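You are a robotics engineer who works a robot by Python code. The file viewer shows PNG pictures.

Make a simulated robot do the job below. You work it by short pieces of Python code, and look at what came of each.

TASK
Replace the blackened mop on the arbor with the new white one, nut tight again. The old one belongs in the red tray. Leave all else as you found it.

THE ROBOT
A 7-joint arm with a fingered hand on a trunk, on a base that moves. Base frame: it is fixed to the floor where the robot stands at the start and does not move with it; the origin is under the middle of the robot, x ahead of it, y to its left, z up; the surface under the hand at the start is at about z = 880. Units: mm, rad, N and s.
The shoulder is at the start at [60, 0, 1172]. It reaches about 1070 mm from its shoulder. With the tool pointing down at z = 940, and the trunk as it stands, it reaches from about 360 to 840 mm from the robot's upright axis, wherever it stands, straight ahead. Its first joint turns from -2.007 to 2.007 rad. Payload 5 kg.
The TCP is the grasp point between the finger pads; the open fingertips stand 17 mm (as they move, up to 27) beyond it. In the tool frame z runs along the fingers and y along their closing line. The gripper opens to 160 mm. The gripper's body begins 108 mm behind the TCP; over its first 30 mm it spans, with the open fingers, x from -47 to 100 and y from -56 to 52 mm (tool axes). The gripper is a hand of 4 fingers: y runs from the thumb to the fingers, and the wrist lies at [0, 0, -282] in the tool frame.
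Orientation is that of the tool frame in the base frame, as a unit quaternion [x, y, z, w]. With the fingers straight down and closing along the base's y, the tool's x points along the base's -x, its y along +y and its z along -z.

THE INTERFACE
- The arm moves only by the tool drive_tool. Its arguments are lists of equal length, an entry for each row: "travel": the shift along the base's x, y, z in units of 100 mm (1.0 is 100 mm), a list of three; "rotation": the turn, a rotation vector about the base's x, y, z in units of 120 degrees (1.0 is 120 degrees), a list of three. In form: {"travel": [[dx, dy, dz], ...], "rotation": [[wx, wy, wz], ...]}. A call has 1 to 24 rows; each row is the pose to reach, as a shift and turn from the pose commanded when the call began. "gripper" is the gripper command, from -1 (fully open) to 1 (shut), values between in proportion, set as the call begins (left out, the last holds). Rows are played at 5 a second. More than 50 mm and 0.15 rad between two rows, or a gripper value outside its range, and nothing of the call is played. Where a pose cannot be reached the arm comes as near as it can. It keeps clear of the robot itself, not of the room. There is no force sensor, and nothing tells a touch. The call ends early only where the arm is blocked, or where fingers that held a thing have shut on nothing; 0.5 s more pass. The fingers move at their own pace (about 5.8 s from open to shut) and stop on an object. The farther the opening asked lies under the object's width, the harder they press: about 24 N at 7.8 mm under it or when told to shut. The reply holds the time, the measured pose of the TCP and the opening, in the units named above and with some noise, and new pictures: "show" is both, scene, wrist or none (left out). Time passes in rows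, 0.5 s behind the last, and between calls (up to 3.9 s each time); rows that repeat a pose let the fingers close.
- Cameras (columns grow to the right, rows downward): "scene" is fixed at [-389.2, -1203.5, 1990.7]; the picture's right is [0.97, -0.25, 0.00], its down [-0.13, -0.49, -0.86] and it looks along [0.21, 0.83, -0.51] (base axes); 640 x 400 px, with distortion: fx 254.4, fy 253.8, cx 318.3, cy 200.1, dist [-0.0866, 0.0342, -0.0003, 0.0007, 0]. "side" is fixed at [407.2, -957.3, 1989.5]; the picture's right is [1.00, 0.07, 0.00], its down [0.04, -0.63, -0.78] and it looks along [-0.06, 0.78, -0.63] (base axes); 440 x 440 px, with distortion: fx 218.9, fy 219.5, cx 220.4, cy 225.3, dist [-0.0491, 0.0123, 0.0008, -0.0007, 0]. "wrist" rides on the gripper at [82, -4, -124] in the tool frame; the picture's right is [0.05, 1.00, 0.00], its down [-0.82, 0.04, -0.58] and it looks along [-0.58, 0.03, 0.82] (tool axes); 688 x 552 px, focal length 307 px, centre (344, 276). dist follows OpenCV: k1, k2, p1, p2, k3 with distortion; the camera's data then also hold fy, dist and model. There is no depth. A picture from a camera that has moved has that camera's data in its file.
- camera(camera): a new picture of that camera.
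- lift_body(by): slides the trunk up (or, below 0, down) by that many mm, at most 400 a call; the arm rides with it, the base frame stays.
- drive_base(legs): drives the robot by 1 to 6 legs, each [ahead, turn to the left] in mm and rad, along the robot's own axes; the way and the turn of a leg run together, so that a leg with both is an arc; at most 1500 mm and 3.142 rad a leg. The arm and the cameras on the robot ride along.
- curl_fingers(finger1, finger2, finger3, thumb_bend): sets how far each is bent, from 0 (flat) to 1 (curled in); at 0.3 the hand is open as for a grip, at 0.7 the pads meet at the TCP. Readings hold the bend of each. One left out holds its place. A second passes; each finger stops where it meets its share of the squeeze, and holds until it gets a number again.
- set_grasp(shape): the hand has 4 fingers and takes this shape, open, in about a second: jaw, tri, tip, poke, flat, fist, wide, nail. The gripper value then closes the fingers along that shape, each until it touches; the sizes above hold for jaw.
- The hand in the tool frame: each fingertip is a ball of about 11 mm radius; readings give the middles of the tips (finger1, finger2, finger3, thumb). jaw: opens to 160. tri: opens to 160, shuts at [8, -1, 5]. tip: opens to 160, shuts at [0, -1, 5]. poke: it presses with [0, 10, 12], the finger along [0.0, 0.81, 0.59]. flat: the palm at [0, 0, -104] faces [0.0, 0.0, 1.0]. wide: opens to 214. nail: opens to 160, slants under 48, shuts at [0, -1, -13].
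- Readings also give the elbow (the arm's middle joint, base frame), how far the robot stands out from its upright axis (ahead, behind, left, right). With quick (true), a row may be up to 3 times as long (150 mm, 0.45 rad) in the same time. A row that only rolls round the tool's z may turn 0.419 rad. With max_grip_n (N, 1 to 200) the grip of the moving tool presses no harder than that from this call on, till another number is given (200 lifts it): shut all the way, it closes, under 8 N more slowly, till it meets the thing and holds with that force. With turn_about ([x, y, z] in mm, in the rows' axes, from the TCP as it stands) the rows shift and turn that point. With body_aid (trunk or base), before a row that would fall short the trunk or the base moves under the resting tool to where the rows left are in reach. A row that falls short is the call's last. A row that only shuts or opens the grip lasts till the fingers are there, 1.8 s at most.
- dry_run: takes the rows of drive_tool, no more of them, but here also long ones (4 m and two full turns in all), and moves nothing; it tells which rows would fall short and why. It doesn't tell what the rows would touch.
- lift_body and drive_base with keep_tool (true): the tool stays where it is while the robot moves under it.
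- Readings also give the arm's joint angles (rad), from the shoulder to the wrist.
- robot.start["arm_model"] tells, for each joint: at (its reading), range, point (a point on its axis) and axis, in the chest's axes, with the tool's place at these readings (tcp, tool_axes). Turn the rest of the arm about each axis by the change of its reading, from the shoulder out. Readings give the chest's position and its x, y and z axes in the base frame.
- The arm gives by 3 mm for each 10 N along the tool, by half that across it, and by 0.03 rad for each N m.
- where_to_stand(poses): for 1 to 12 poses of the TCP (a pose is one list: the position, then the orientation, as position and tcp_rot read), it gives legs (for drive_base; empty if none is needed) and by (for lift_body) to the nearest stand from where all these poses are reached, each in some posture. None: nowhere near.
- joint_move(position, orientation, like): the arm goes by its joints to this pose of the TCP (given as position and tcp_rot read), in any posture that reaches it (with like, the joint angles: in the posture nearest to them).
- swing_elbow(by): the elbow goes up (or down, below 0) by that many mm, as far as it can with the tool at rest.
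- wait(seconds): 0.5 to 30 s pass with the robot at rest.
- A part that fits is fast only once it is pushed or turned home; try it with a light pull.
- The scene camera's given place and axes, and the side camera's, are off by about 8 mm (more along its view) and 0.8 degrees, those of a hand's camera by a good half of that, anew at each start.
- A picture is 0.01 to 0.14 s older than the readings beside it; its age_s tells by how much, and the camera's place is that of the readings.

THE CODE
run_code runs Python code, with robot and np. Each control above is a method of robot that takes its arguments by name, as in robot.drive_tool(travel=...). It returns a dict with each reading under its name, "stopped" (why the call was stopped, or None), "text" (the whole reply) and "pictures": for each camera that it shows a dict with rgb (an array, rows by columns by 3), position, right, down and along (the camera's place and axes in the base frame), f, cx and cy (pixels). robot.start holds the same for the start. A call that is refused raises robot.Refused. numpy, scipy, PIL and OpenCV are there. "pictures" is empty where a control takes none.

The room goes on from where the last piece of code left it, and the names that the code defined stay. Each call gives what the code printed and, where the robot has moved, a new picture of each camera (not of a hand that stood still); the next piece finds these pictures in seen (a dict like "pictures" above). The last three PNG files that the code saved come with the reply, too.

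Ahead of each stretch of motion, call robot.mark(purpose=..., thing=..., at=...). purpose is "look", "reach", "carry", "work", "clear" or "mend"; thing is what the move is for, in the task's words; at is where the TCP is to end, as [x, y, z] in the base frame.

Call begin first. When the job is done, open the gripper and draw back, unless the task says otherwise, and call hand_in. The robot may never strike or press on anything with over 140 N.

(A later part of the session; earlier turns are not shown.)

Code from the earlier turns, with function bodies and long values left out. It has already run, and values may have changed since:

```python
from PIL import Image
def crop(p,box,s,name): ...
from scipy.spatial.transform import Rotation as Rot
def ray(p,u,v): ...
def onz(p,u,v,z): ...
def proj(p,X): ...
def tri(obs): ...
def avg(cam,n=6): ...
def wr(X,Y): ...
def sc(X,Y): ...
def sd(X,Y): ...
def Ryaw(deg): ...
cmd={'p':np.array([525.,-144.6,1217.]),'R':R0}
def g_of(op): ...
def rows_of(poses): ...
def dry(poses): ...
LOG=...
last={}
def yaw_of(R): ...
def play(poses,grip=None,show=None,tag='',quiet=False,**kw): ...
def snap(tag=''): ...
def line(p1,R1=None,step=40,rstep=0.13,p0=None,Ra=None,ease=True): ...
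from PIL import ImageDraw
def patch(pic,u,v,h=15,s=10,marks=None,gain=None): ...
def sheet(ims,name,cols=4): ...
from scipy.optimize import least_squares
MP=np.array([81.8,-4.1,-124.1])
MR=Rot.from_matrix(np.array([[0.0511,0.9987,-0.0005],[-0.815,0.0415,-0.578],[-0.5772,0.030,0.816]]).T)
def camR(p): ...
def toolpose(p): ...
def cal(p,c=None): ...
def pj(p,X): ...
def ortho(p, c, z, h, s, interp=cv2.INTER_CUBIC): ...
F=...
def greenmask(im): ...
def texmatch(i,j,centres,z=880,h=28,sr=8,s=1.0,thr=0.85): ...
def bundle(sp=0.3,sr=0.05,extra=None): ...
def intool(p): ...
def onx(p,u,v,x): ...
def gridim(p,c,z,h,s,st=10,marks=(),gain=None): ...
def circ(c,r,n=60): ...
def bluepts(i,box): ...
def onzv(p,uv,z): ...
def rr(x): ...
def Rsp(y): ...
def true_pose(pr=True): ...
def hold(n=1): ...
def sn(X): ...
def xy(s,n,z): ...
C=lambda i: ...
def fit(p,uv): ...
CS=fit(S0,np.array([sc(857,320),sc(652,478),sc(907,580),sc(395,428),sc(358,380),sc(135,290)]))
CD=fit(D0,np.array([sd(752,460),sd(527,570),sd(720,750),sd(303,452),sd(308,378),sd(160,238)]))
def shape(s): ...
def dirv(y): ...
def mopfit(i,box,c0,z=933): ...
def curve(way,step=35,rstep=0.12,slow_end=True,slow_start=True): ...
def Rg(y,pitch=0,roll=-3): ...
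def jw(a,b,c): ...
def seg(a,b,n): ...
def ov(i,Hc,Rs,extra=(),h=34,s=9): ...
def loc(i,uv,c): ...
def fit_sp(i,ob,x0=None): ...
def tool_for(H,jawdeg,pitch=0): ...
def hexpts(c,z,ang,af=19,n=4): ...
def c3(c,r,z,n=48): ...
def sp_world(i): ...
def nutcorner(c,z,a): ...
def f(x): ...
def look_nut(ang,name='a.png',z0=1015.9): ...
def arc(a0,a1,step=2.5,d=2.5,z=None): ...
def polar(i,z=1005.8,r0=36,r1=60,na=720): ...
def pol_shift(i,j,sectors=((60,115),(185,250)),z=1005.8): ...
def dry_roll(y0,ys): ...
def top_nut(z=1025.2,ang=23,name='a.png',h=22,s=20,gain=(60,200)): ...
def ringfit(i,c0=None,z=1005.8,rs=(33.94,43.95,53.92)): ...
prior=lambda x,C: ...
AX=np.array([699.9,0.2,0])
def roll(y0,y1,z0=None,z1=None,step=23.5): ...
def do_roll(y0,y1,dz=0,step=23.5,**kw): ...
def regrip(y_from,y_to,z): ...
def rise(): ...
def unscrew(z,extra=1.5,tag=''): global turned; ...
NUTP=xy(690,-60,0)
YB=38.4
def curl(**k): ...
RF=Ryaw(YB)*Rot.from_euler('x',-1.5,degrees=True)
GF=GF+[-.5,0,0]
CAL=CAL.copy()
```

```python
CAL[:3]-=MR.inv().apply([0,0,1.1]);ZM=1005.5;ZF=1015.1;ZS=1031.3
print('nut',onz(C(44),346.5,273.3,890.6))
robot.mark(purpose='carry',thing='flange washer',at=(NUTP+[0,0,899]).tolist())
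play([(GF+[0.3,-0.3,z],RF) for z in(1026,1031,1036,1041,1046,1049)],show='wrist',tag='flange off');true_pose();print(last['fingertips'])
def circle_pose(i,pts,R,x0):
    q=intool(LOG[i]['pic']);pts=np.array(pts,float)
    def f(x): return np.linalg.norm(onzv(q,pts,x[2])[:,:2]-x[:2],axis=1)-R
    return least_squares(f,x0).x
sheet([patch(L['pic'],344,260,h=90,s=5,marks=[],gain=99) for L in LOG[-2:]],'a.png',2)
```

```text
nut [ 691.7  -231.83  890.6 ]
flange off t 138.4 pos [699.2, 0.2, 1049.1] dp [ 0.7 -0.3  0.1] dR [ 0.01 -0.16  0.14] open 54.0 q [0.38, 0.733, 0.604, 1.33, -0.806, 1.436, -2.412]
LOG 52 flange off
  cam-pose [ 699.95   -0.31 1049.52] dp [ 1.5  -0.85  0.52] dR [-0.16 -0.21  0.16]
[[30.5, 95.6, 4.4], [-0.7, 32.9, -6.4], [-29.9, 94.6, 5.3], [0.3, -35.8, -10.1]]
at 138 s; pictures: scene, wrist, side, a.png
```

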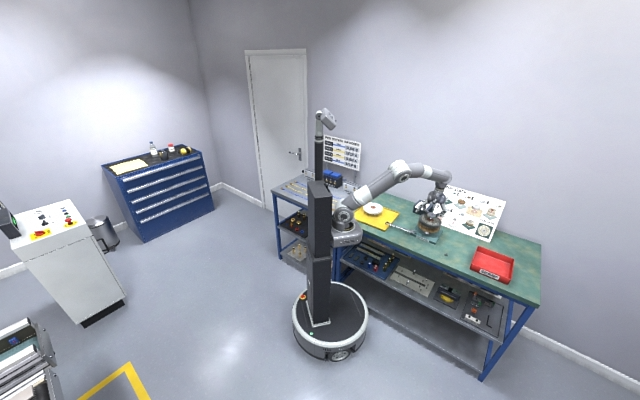

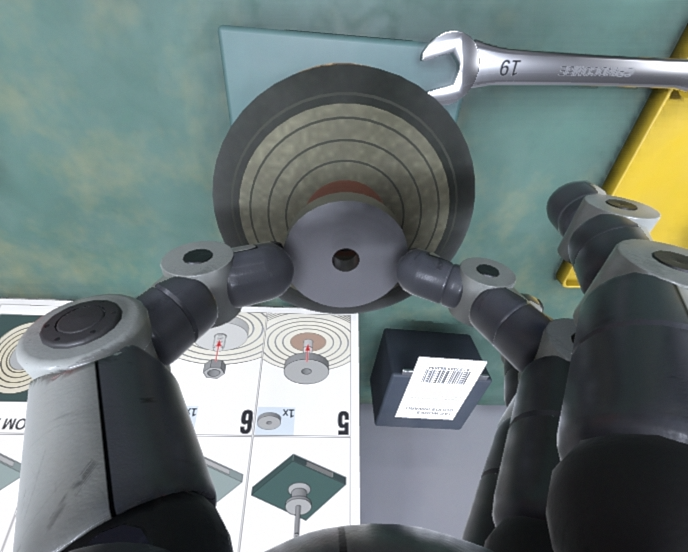

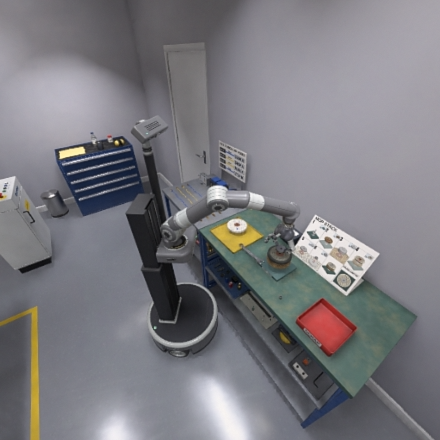

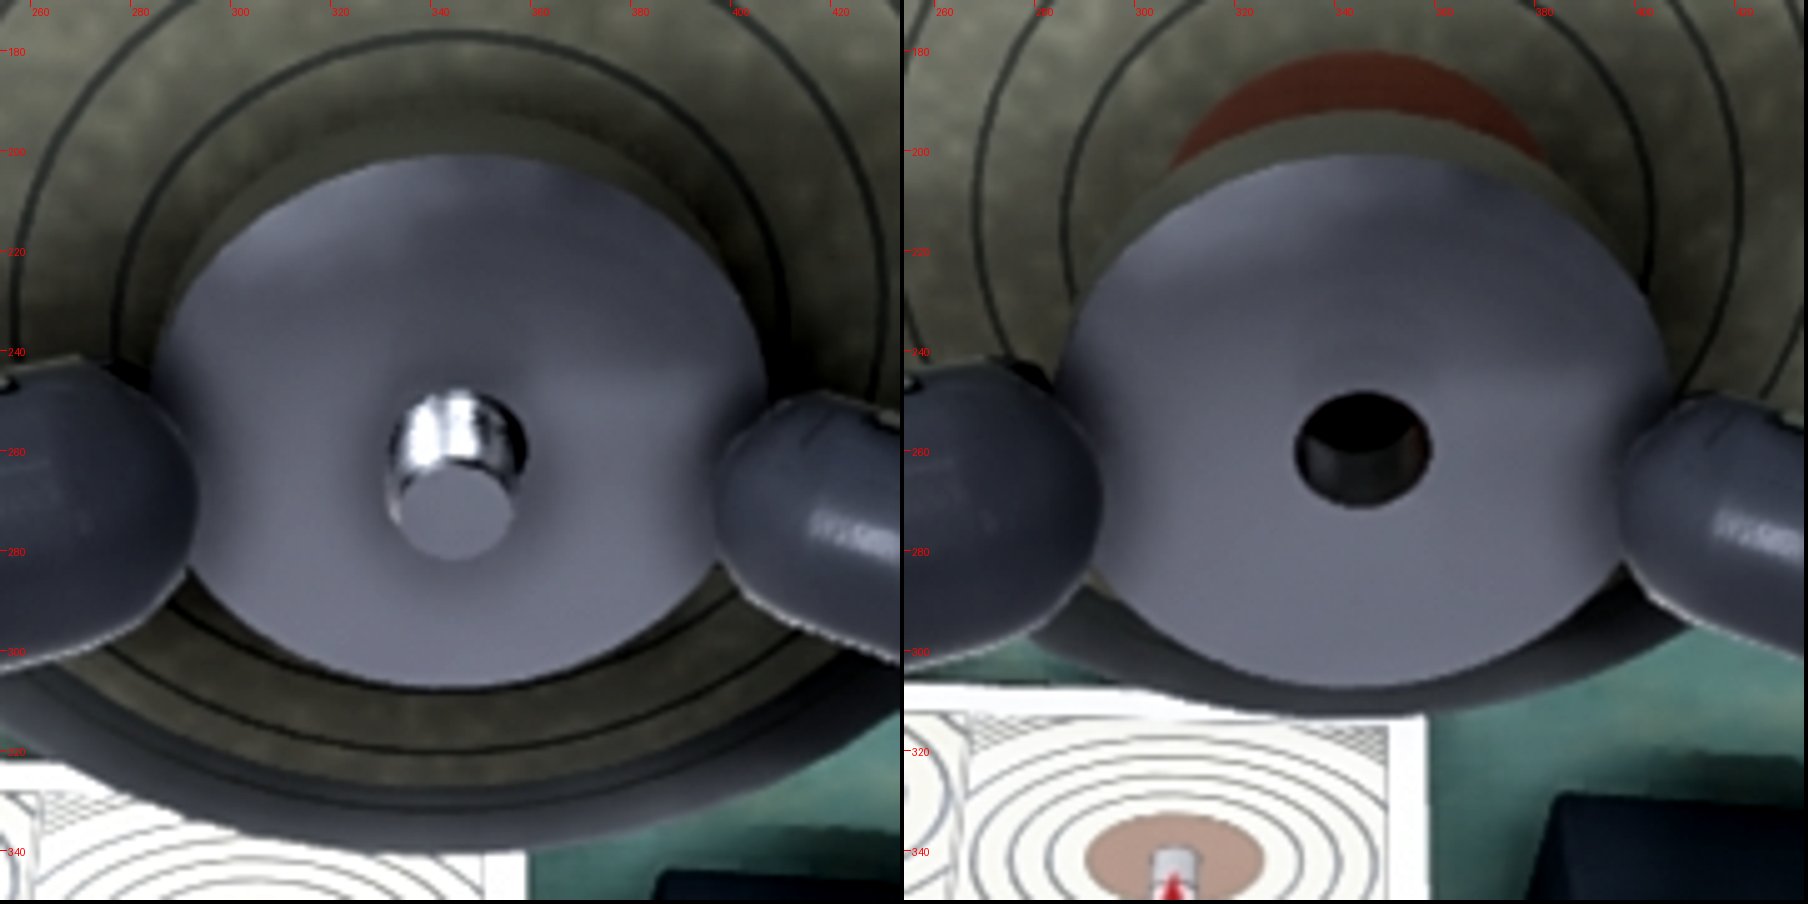

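```python
NUTC=np.array([691.7,-231.8,0]);FP=NUTC+1.5*dirv(YB+90)
rows=curve([(xy(560,30,1056),None),(xy(660,-55,1035),None),(xy(688,-60,970),None),(FP+[0,0,912],None)],step=24)+[(FP+[0,0,z],RF) for z in(906,902,899.8)]
play(rows,show='wrist',tag='flange down');true_pose();print(last['fingertips'])
sheet([patch(L['pic'],344,260,h=90,s=5,marks=[],gain=99) for L in LOG[-2:]],'a.png',2)
```

```text
flange down t 142.8 pos [690.8, -230.6, 901.3] dp [0.  0.  1.5] dR [ 0.01 -0.16  0.14] open 53.9 q [0.653, 0.984, 0.517, 1.257, -0.817, 1.223, -2.665]
LOG 53 flange down
  cam-pose [ 690.68 -230.04  901.06] dp [-0.09  0.59  1.26] dR [-0.1  -0.2   0.19]
[[30.5, 95.6, 4.4], [-0.7, 32.9, -6.4], [-29.9, 94.6, 5.3], [0.3, -35.8, -10.1]]
at 143 s; pictures: scene, wrist, side, a.png
```

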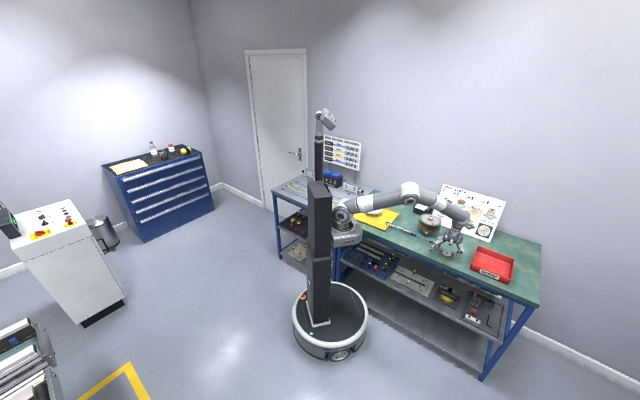

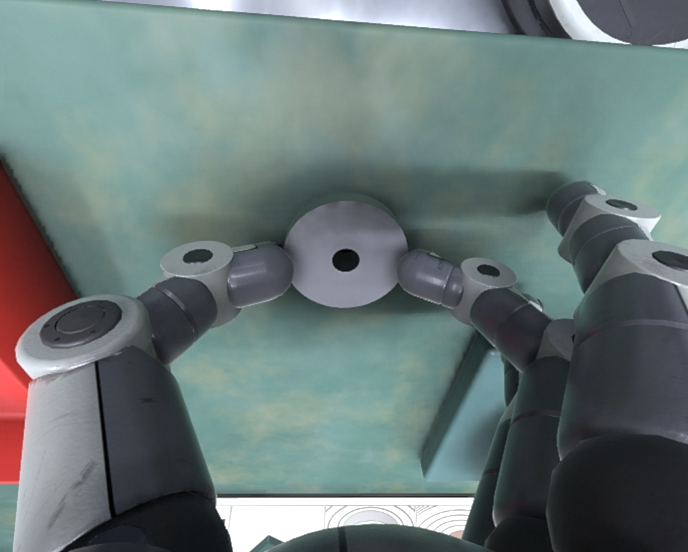

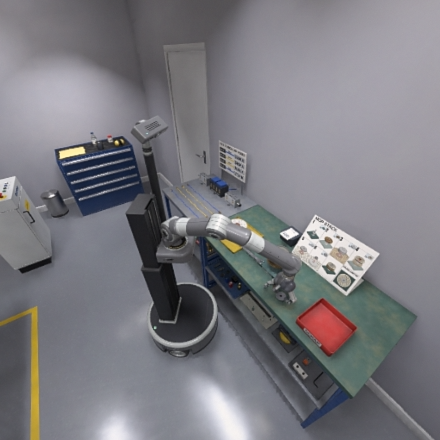

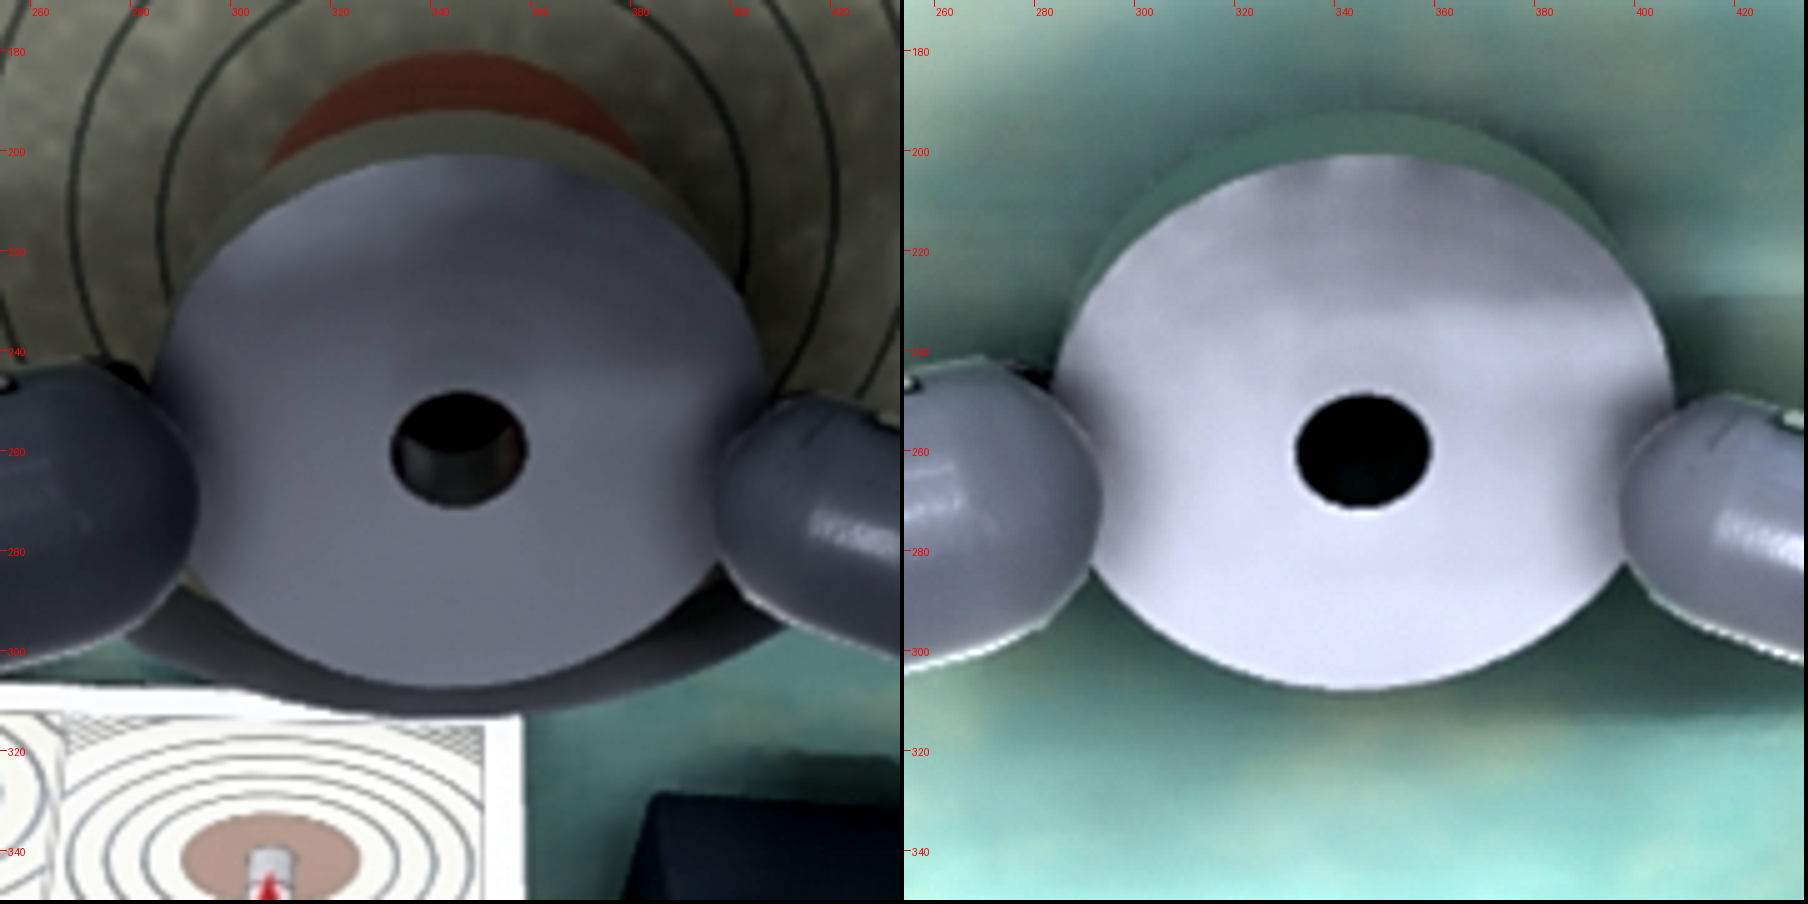

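```python
robot.mark(purpose='clear',thing='flange washer',at=(FP+[0,0,965]).tolist())
play([(FP+[0,0,901],RF),(FP+[0,0,903],RF),(FP+[0,0,905],RF),(FP+[0,0,907],RF)],grip=g_of(78),max_grip_n=200,tag='flange released')
play(line(FP+[0,0,968],Ryaw(YB),step=25),show='wrist',tag='above flange');true_pose()
robot.mark(purpose='reach',thing='old mop',at=(AX+[0,0,1000]).tolist())
shape('jaw')
sheet([gridim(C(i),(895,-385),934,170,2,st=20) for i in(0,1,28)],'a.png',3)
```

```text
flange released t 144.0 pos [690.8, -232.1, 906.7] dp [ 0.  -1.5 -0.3] dR [ 0.01 -0.16  0.14] open 78.9 q [0.654, 0.976, 0.518, 1.255, -0.815, 1.236, -2.67]
above flange t 145.3 pos [691.9, -231.2, 967.5] dp [ 1.1 -0.6 -0.5] dR [-0.18 -0.18  0.14] open 77.9 q [0.654, 0.88, 0.525, 1.262, -0.813, 1.309, -2.702]
LOG 54 above flange
  cam-pose [ 692.58 -231.48  968.51] dp [ 1.81 -0.86  0.51] dR [-0.13 -0.22  0.17]
jaw [691.7, -231.3, 967.4] 158.7 [[29.4, 90.9, 6.0], [-0.1, 88.1, 6.7], [-30.2, 92.3, 6.0], [0.1, -90.7, 4.8]] None
at 146 s; pictures: scene, wrist, side
```

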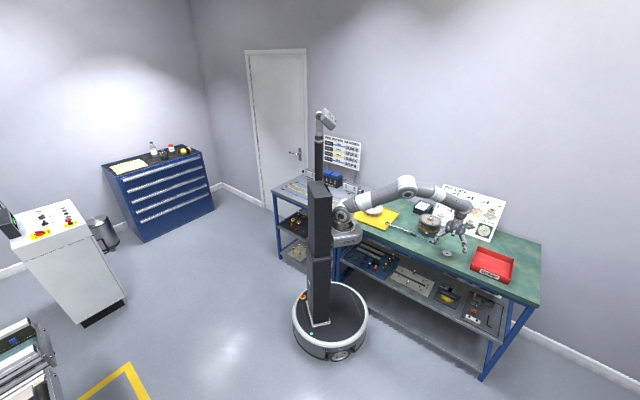

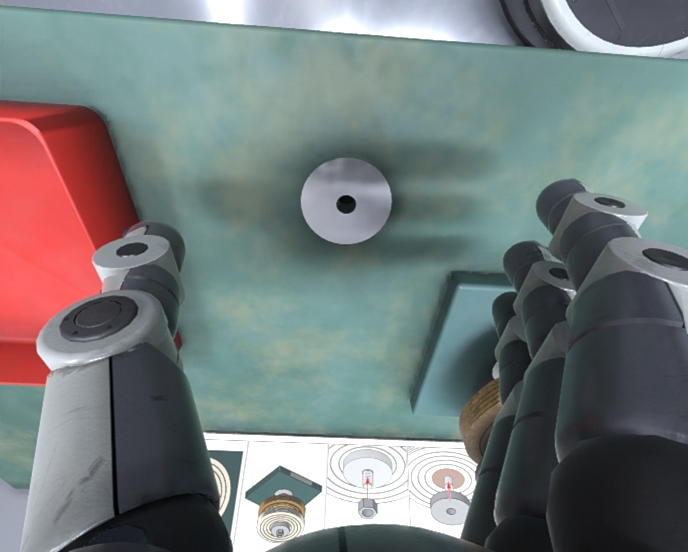

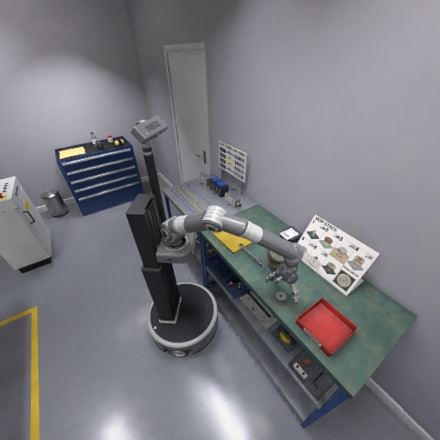

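```python
snap('jaw open')
sheet([gridim(C(i),(895,-385),934,170,1.8,st=20) for i in(0,1,28,55)],'a.png',2)
D1=avg('side');pD=cal(D1,CD)
for X_,Y_ in [(665,542),(835,688),(700,815),(532,650)]: print('red side',sn(onz(pD,190+X_/5-.5,190+Y_/5-.5,934)))
```

```text
LOG 55 jaw open
red side [849.45  95.82 934.  ]
red side [1049.94   94.57  934.  ]
red side [1042.4  -116.71  934.  ]
red side [ 847.51 -119.73  934.  ]
at 146 s; pictures: a.png
```

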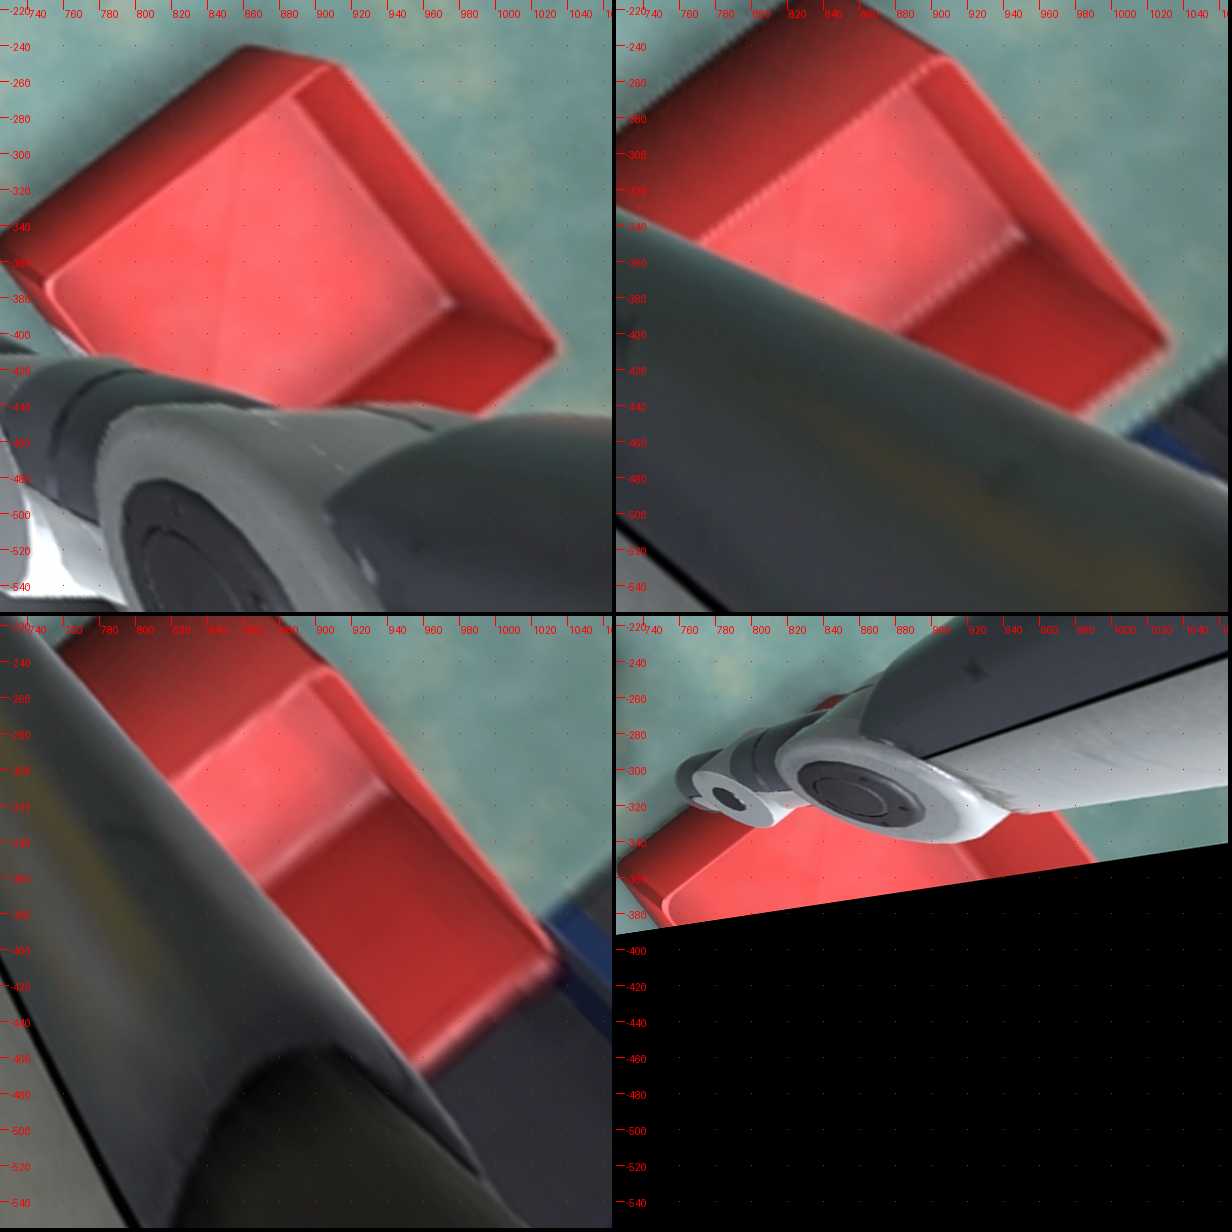

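```python
S1=avg('scene');pS=cal(S1,CS)
def overlay(p,pts,box,s,name):
    im=Image.fromarray(p['rgb']).crop(box);im=im.resize((im.width*s,im.height*s),Image.BICUBIC);d=ImageDraw.Draw(im)
    for col,P_ in pts:
        for u,v in proj(p,P_):
            X,Y=(u+.5-box[0])*s,(v+.5-box[1])*s;d.ellipse([X-1.5,Y-1.5,X+1.5,Y+1.5],fill=col)
    im.save(name)
pts=[('red',c3((43,0),345,z,60)) for z in(0,300)]+[(c,[xy(s_,-125,z) for s_ in range(-100,1250,30)]) for c,z in(('yellow',0),('magenta',300),('cyan',500))]
overlay(pS,pts,(280,200,550,390),4,'a.png');overlay(pD,pts,(130,200,380,440),4,'b.png')
```

```text
at 146 s; pictures: a.png, b.png
```

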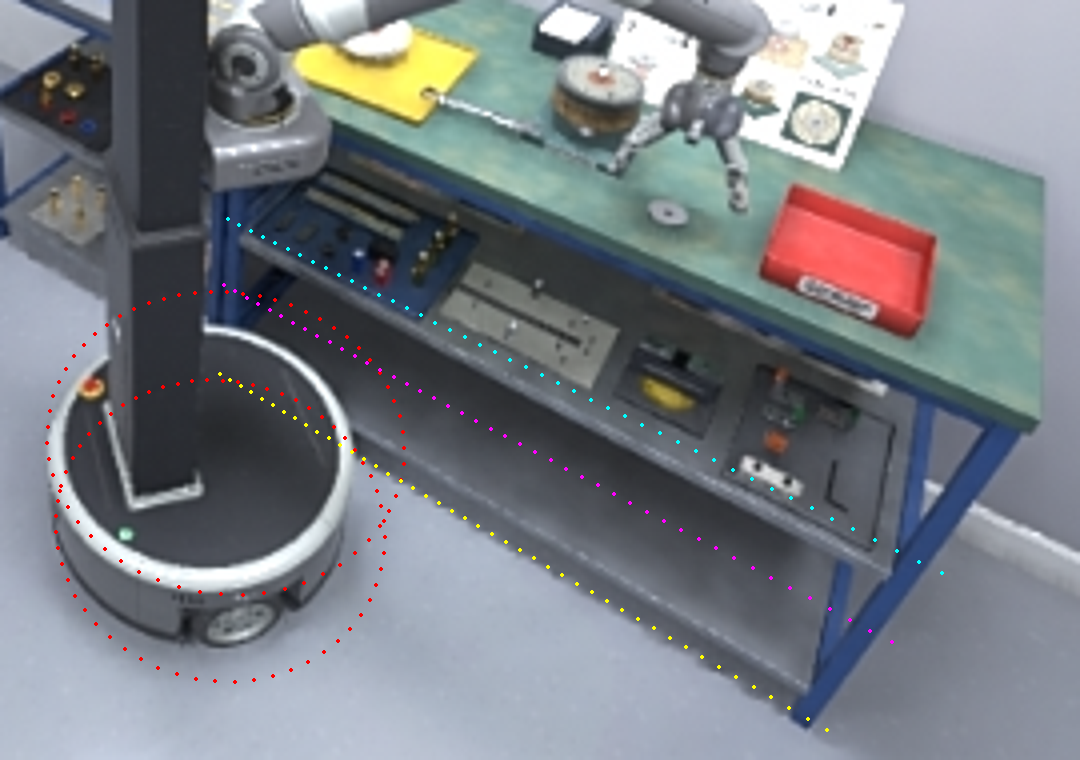

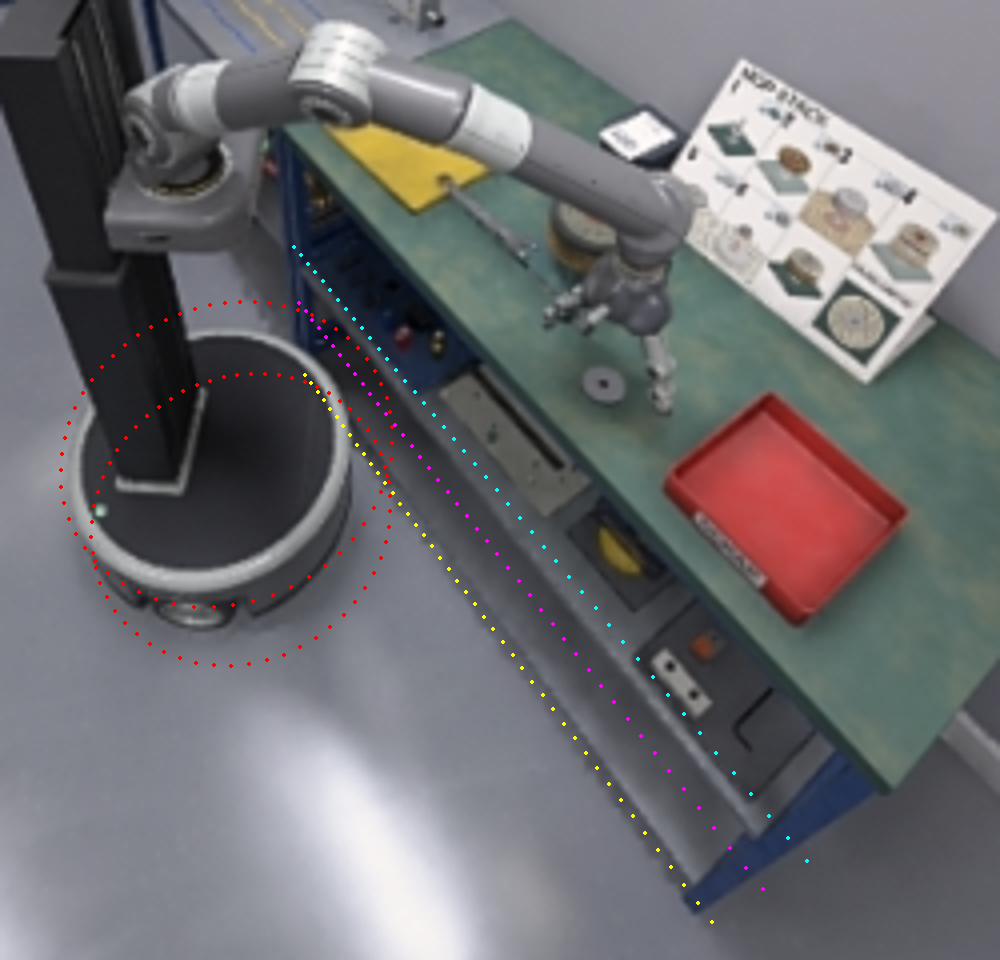

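```python
YM=-6.6;GM=AX+0.8*dirv(YM+90)
robot.mark(purpose='reach',thing='old mop',at=(GM+[0,0,1002]).tolist())
rows=curve([(xy(675,-50,1040),Ryaw(28)),(xy(590,25,1068),Ryaw(8)),(GM+[0,0,1045],Ryaw(YM))],step=35)
play(rows,show='wrist',tag='over old mop');true_pose();print(last['fingertips'])
i=len(LOG)-1;print(ringfit(i,z=ZM))
gridim(C(i),AX,ZM,110,4,marks=circ(AX,74)).save('a.png')
```

```text
over old mop t 148.9 pos [700.4, 1.6, 1044.6] dp [ 0.4  0.6 -0.4] dR [0.13 0.22 0.06] open 160.1 q [0.293, 0.7, 0.466, 1.342, -0.71, 1.388, -1.651]
LOG 56 over old mop
  cam-pose [ 699.48    0.83 1045.05] dp [-0.51 -0.16  0.05] dR [0.07 0.17 0.15]
[[29.4, 90.9, 6.0], [-0.7, 91.0, 5.8], [-29.8, 91.3, 5.9], [0.2, -93.1, 3.9]]
(array([697.75,  -0.84,   1.  ]), np.float64(0.14184102416038513))
at 149 s; pictures: scene, wrist, side, a.png
```

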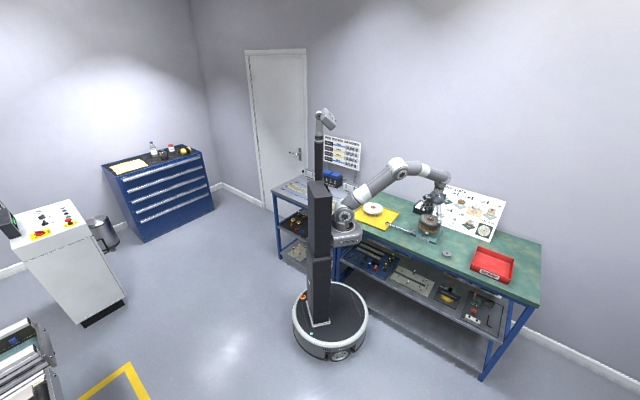

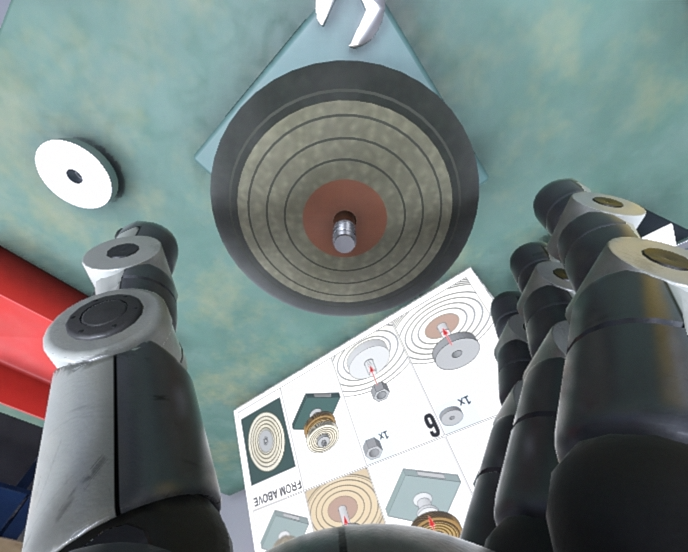

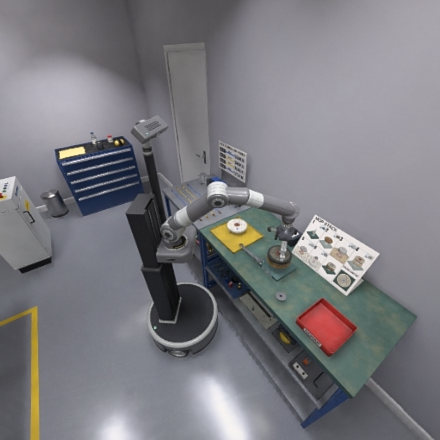

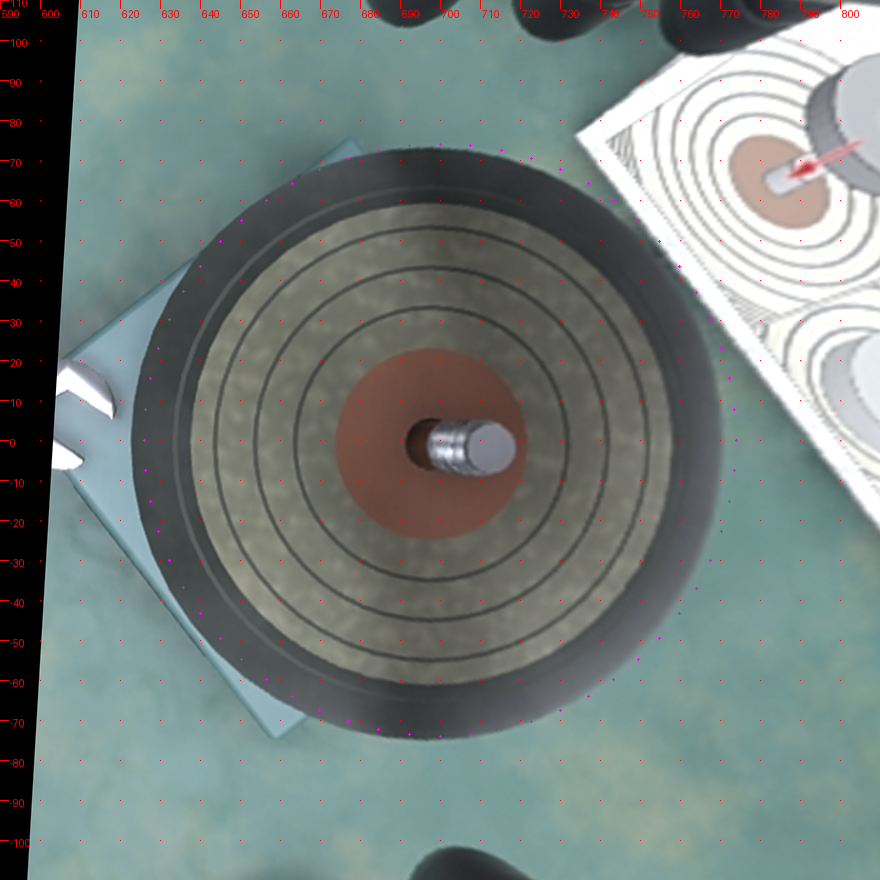

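```python
def avgpose(i):
    L=LOG[i];tp,tR=toolpose(L['pic'])
    if i==0: return tp,tR
    return (tp+L['p'])/2,Rot.from_rotvec((L['R']*tR.inv()).as_rotvec()*.4)*tR
def picavg(i):
    tp,tR=avgpose(i);p=dict(LOG[i]['pic']);p['position']=tp+tR.apply(MP);p['right'],p['down'],p['along']=(tR*MR).as_matrix().T;return p
C=lambda i:cal(picavg(i))
ST=dict(F['stud']);ST.update({35:(350.7,281.5),36:(349.7,280.7),37:(348.3,277.5),38:(347.3,277),39:(345.7,273.8),40:(346.8,275),45:(346,241.3),46:(345.3,266.8),47:(346.7,287.7),48:(345.3,277),49:(346.7,285.5),50:(344.3,278),51:(345,272.3)})
ST[56]=tuple(pj(cal(LOG[56]['pic']),[712.6,-1.7,ZM]))
MO={}
for i in(0,1,27,28,29,30,31,34,35,36,37,38,39,40,41,45,46,47,50,52,56):
    x_,_=ringfit(i,z=ZM);MO[i]=(pj(C(i),[x_[0],x_[1],ZM]),x_[2]/(C(i)['position'][2]-ZM))
def f(x):
    c=x[:6];r=[(c-CAL)/np.array([2,2,2,.1,.1,.12]),[(MR.apply(c[:3]-CAL[:3])[2])/.1]]
    for i,uv in ST.items():
        p=cal(picavg(i),c);d=np.linalg.norm(p['position']-x[6:9]);r.append((pj(p,x[6:9])-uv)/np.hypot(.4,.55*306/d))
    for i,(uv,sc_) in MO.items():
        p=cal(picavg(i),c);d=np.linalg.norm(p['position']-x[6:9]);r.append((pj(p,[x[6],x[7],x[9]])-uv)/np.hypot(.4,.7*306/d))
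        r.append([(sc_*(p['position'][2]-x[9])-x[10])/.004])
    return np.concatenate(r)
s=least_squares(f,np.r_[CAL,699.9,.2,ZS,ZM,1]);print(s.x.round(3).tolist(),np.sqrt(np.mean(s.fun**2)),np.sqrt(np.diag(np.linalg.inv(s.jac.T@s.jac))))
for i,uv in ST.items(): print(i,(onz(cal(picavg(i),s.x[:6]),*uv,s.x[8])[:2]-s.x[6:8]),end=';')
```

```text
[-1.274, 2.687, 5.541, 0.004, -0.049, -0.068, 699.921, 0.292, 1032.169, 1006.205, 0.999] 0.7411112354990808 [0.26 0.27 0.21 0.07 0.07 0.09 0.17 0.17 0.43 0.48 0.  ]
0 [ 0.89 -0.01];1 [-1.04  0.96];27 [ 2.04 -0.5 ];28 [ 0.02 -0.14];29 [-0.06  0.05];30 [-0.47 -0.01];31 [-0.59 -0.62];34 [-0.19 -0.48];35 [0.47 0.36];36 [-0.57  0.25];37 [-0.51 -0.22];38 [-0.27  0.27];39 [-1.07  0.65];40 [0.22 0.11];45 [ 0.54 -0.13];46 [ 0.96 -0.38];47 [ 0.38 -0.  ];48 [0.62 0.28];49 [ 0.2  -0.18];50 [ 0.5 -0.8];51 [-1.03 -0.82];56 [-1.23  0.16];
at 149 s; pictures: none, as the robot has not moved
```

```python
CAL=s.x[:6].copy();AX=np.array([699.9,0.3,0]);ZS=1032.2;ZR=1006.2;ZF=1015.8
GM=AX+0.8*dirv(YM+90)+[-.4,-.3,0]
play([(GM+[0,0,z],cmd['R']) for z in(1038,1026,1014,1005,1001)],tag='around mop');true_pose()
play(hold(5),grip=1,max_grip_n=20,show='wrist',tag='mop grip');true_pose();print(last['fingertips'])
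robot.mark(purpose='carry',thing='old mop',at=[890,-404,902])
play([(GM+[0,0,z],cmd['R']) for z in(1004,1009,1015)],show='wrist',tag='mop lift');true_pose();print(last['fingertips'])
sheet([patch(L['pic'],344,230,h=200,s=2,marks=[]) for L in LOG[-2:]],'a.png',2)
```

```text
around mop t 150.4 pos [700.3, 0.7, 1000.9] dp [ 0.7 -0.1 -0.1] dR [ 0.13  0.22 -0.05] open 160.1 q [0.291, 0.745, 0.456, 1.386, -0.7, 1.285, -1.599]
  cam-pose [700.52  -0.11 999.52] dp [ 0.93 -0.9  -1.48] dR [0.05 0.19 0.16]
mop grip t 152.7 pos [700.5, 0.6, 1000.9] dp [ 0.9 -0.2 -0.1] dR [ 0.13  0.22 -0.05] open 136.8 q [0.293, 0.745, 0.456, 1.386, -0.698, 1.283, -1.599]
LOG 57 mop grip
  cam-pose [700.69  -0.14 999.56] dp [ 1.1  -0.93 -1.44] dR [0.07 0.16 0.16]
[[30.3, 74.0, 5.9], [0.3, 79.8, 7.0], [-30.0, 75.4, 7.3], [-0.3, -82.9, 5.5]]
mop lift t 153.7 pos [701.2, 0.8, 1015.4] dp [1.6 0.  0.4] dR [0.13 0.22 0.06] open 136.8 q [0.291, 0.73, 0.457, 1.375, -0.7, 1.314, -1.616]
LOG 58 mop lift
  cam-pose [ 700.67    0.07 1015.11] dp [ 1.08 -0.72  0.11] dR [0.06 0.13 0.26]
[[30.3, 74.0, 5.9], [0.3, 79.8, 7.0], [-30.0, 75.4, 7.3], [-0.3, -82.9, 5.5]]
at 154 s; pictures: scene, wrist, side, a.png
```

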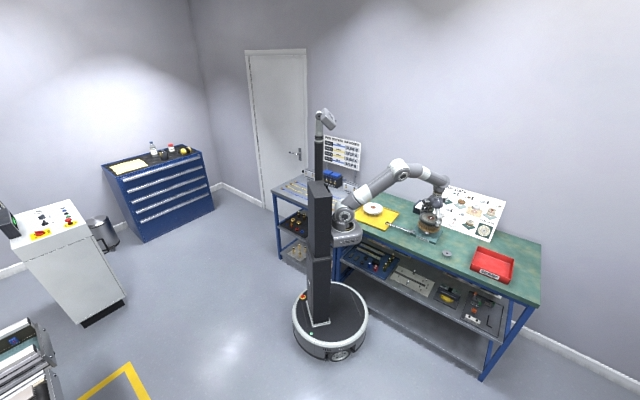

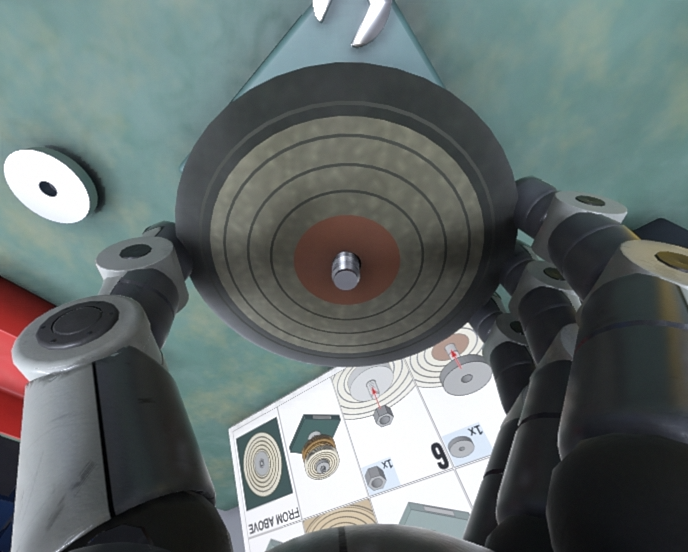

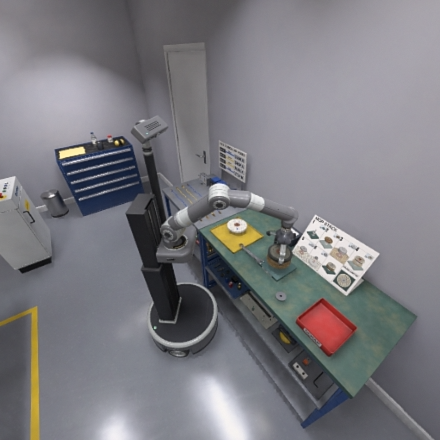

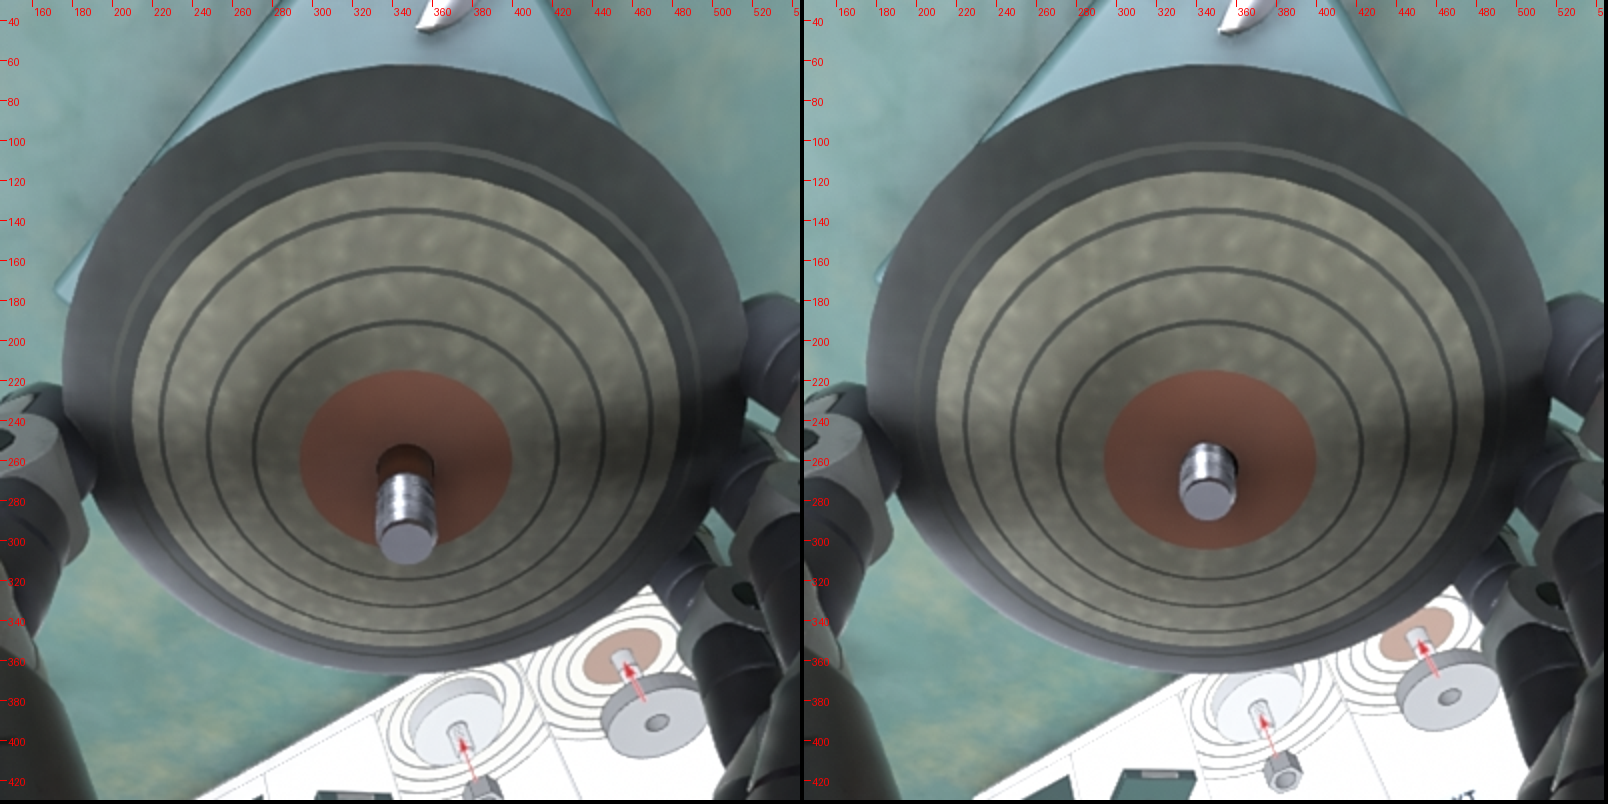

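```python
play([(GM+[0,0,z],cmd['R']) for z in(1022,1032,1042,1052,1062,1070)],show='wrist',tag='mop off');true_pose();print(last['fingertips'])
def base(legs,**k):
    r=robot.drive_base(legs=legs,**k);last.clear();last.update(r);print(r['text'])
    cmd['p']=np.array(r['position']);cmd['R']=Rot.from_quat(r['tcp_rot']);return r
if last['opening']>130 and abs(last['position'][2]-1070)<3:
    r=base([[0,-0.925]],keep_tool=True)
```

```text
mop off t 155.2 pos [699.7, 1.4, 1072.1] dp [0.1 0.6 2.1] dR [0.12 0.11 0.06] open 136.8 q [0.305, 0.677, 0.489, 1.318, -0.733, 1.45, -1.676]
LOG 59 mop off
  cam-pose [ 699.76    1.71 1070.64] dp [0.17 0.92 0.64] dR [0.07 0.17 0.13]
[[30.3, 74.0, 5.9], [0.3, 79.8, 7.0], [-30.0, 75.4, 7.3], [-0.3, -82.9, 5.5]]
time_s: 162.9
position: [701.2, 6.4, 1070.5]
tcp_rot: [0.054, 0.999, 0.0, -0.001]
opening: 136.5
shape: jaw
bend: [0.38, 0.35, 0.38, 0.35]
fingertips: [[30.3, 74.0, 5.9], [0.3, 79.8, 7.0], [-30.0, 75.4, 7.3], [-0.3, -82.9, 5.5]]
joint angles: [-0.209, 0.735, 0.62, 1.271, -0.857, 1.504, -1.592]
elbow: [328.3, -93.9, 1437.9]
trunk travel left (down, up): [-780.0, 210.0]
robot x, y, heading: [1.7, 1.1, -0.521]
stands out: [665.0, 302.0, 458.0, 345.0]
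chest position: [0.1, 0.1, 1171.1]
chest axes: [[0.8668, -0.4986, -0.0002], [0.4986, 0.8668, -0.0002], [0.0003, 0.0001, 1.0]]
stopped in leg 1: the robot was blocked (the scanner: something stands in the base's way); the commanded pose is now the measured one
at 163 s; pictures: scene, wrist, side
```

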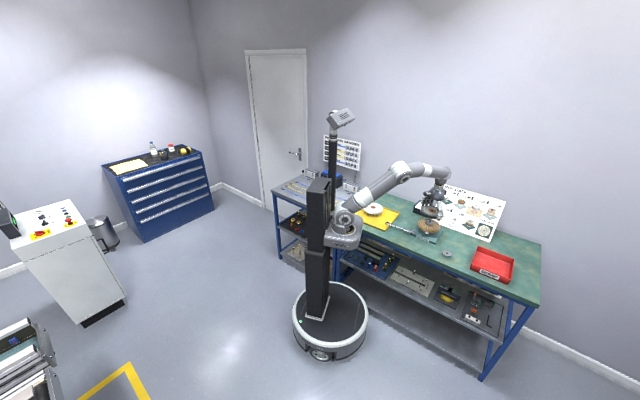

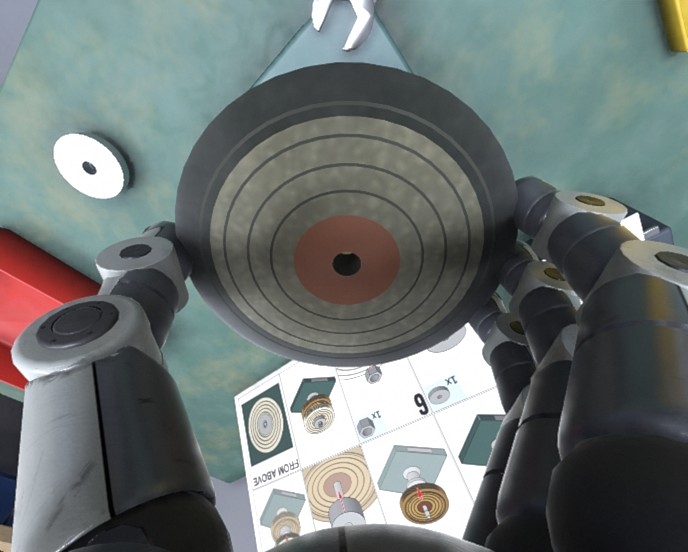

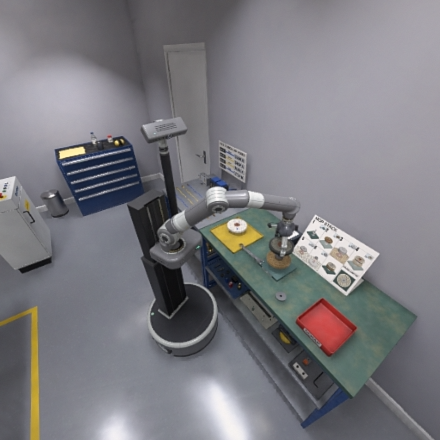

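```python
robot.mark(purpose='carry',thing='old mop',at=[890,-404,902])
r=base([[-68,0.50],[0,-0.915]],keep_tool=True)
```

```text
time_s: 175.3
position: [700.0, 3.9, 1070.1]
tcp_rot: [0.058, 0.998, -0.001, -0.004]
opening: 134.2
shape: jaw
bend: [0.38, 0.35, 0.38, 0.36]
fingertips: [[30.3, 74.0, 5.9], [0.0, 80.0, 5.5], [-30.0, 75.4, 7.3], [0.2, -83.0, 4.6]]
joint angles: [-0.782, 0.991, 0.546, 0.761, -1.009, 1.784, -1.798]
elbow: [314.1, -63.1, 1353.3]
trunk travel left (down, up): [-781.0, 209.0]
robot x, y, heading: [-65.6, 17.2, -0.937]
stands out: [547.0, 302.0, 703.0, 345.0]
chest position: [-64.3, 18.7, 1172.2]
chest axes: [[0.5924, -0.8057, 0.0], [0.8057, 0.5924, -0.0005], [0.0004, 0.0003, 1.0]]
at 175 s; pictures: scene, wrist, side
```

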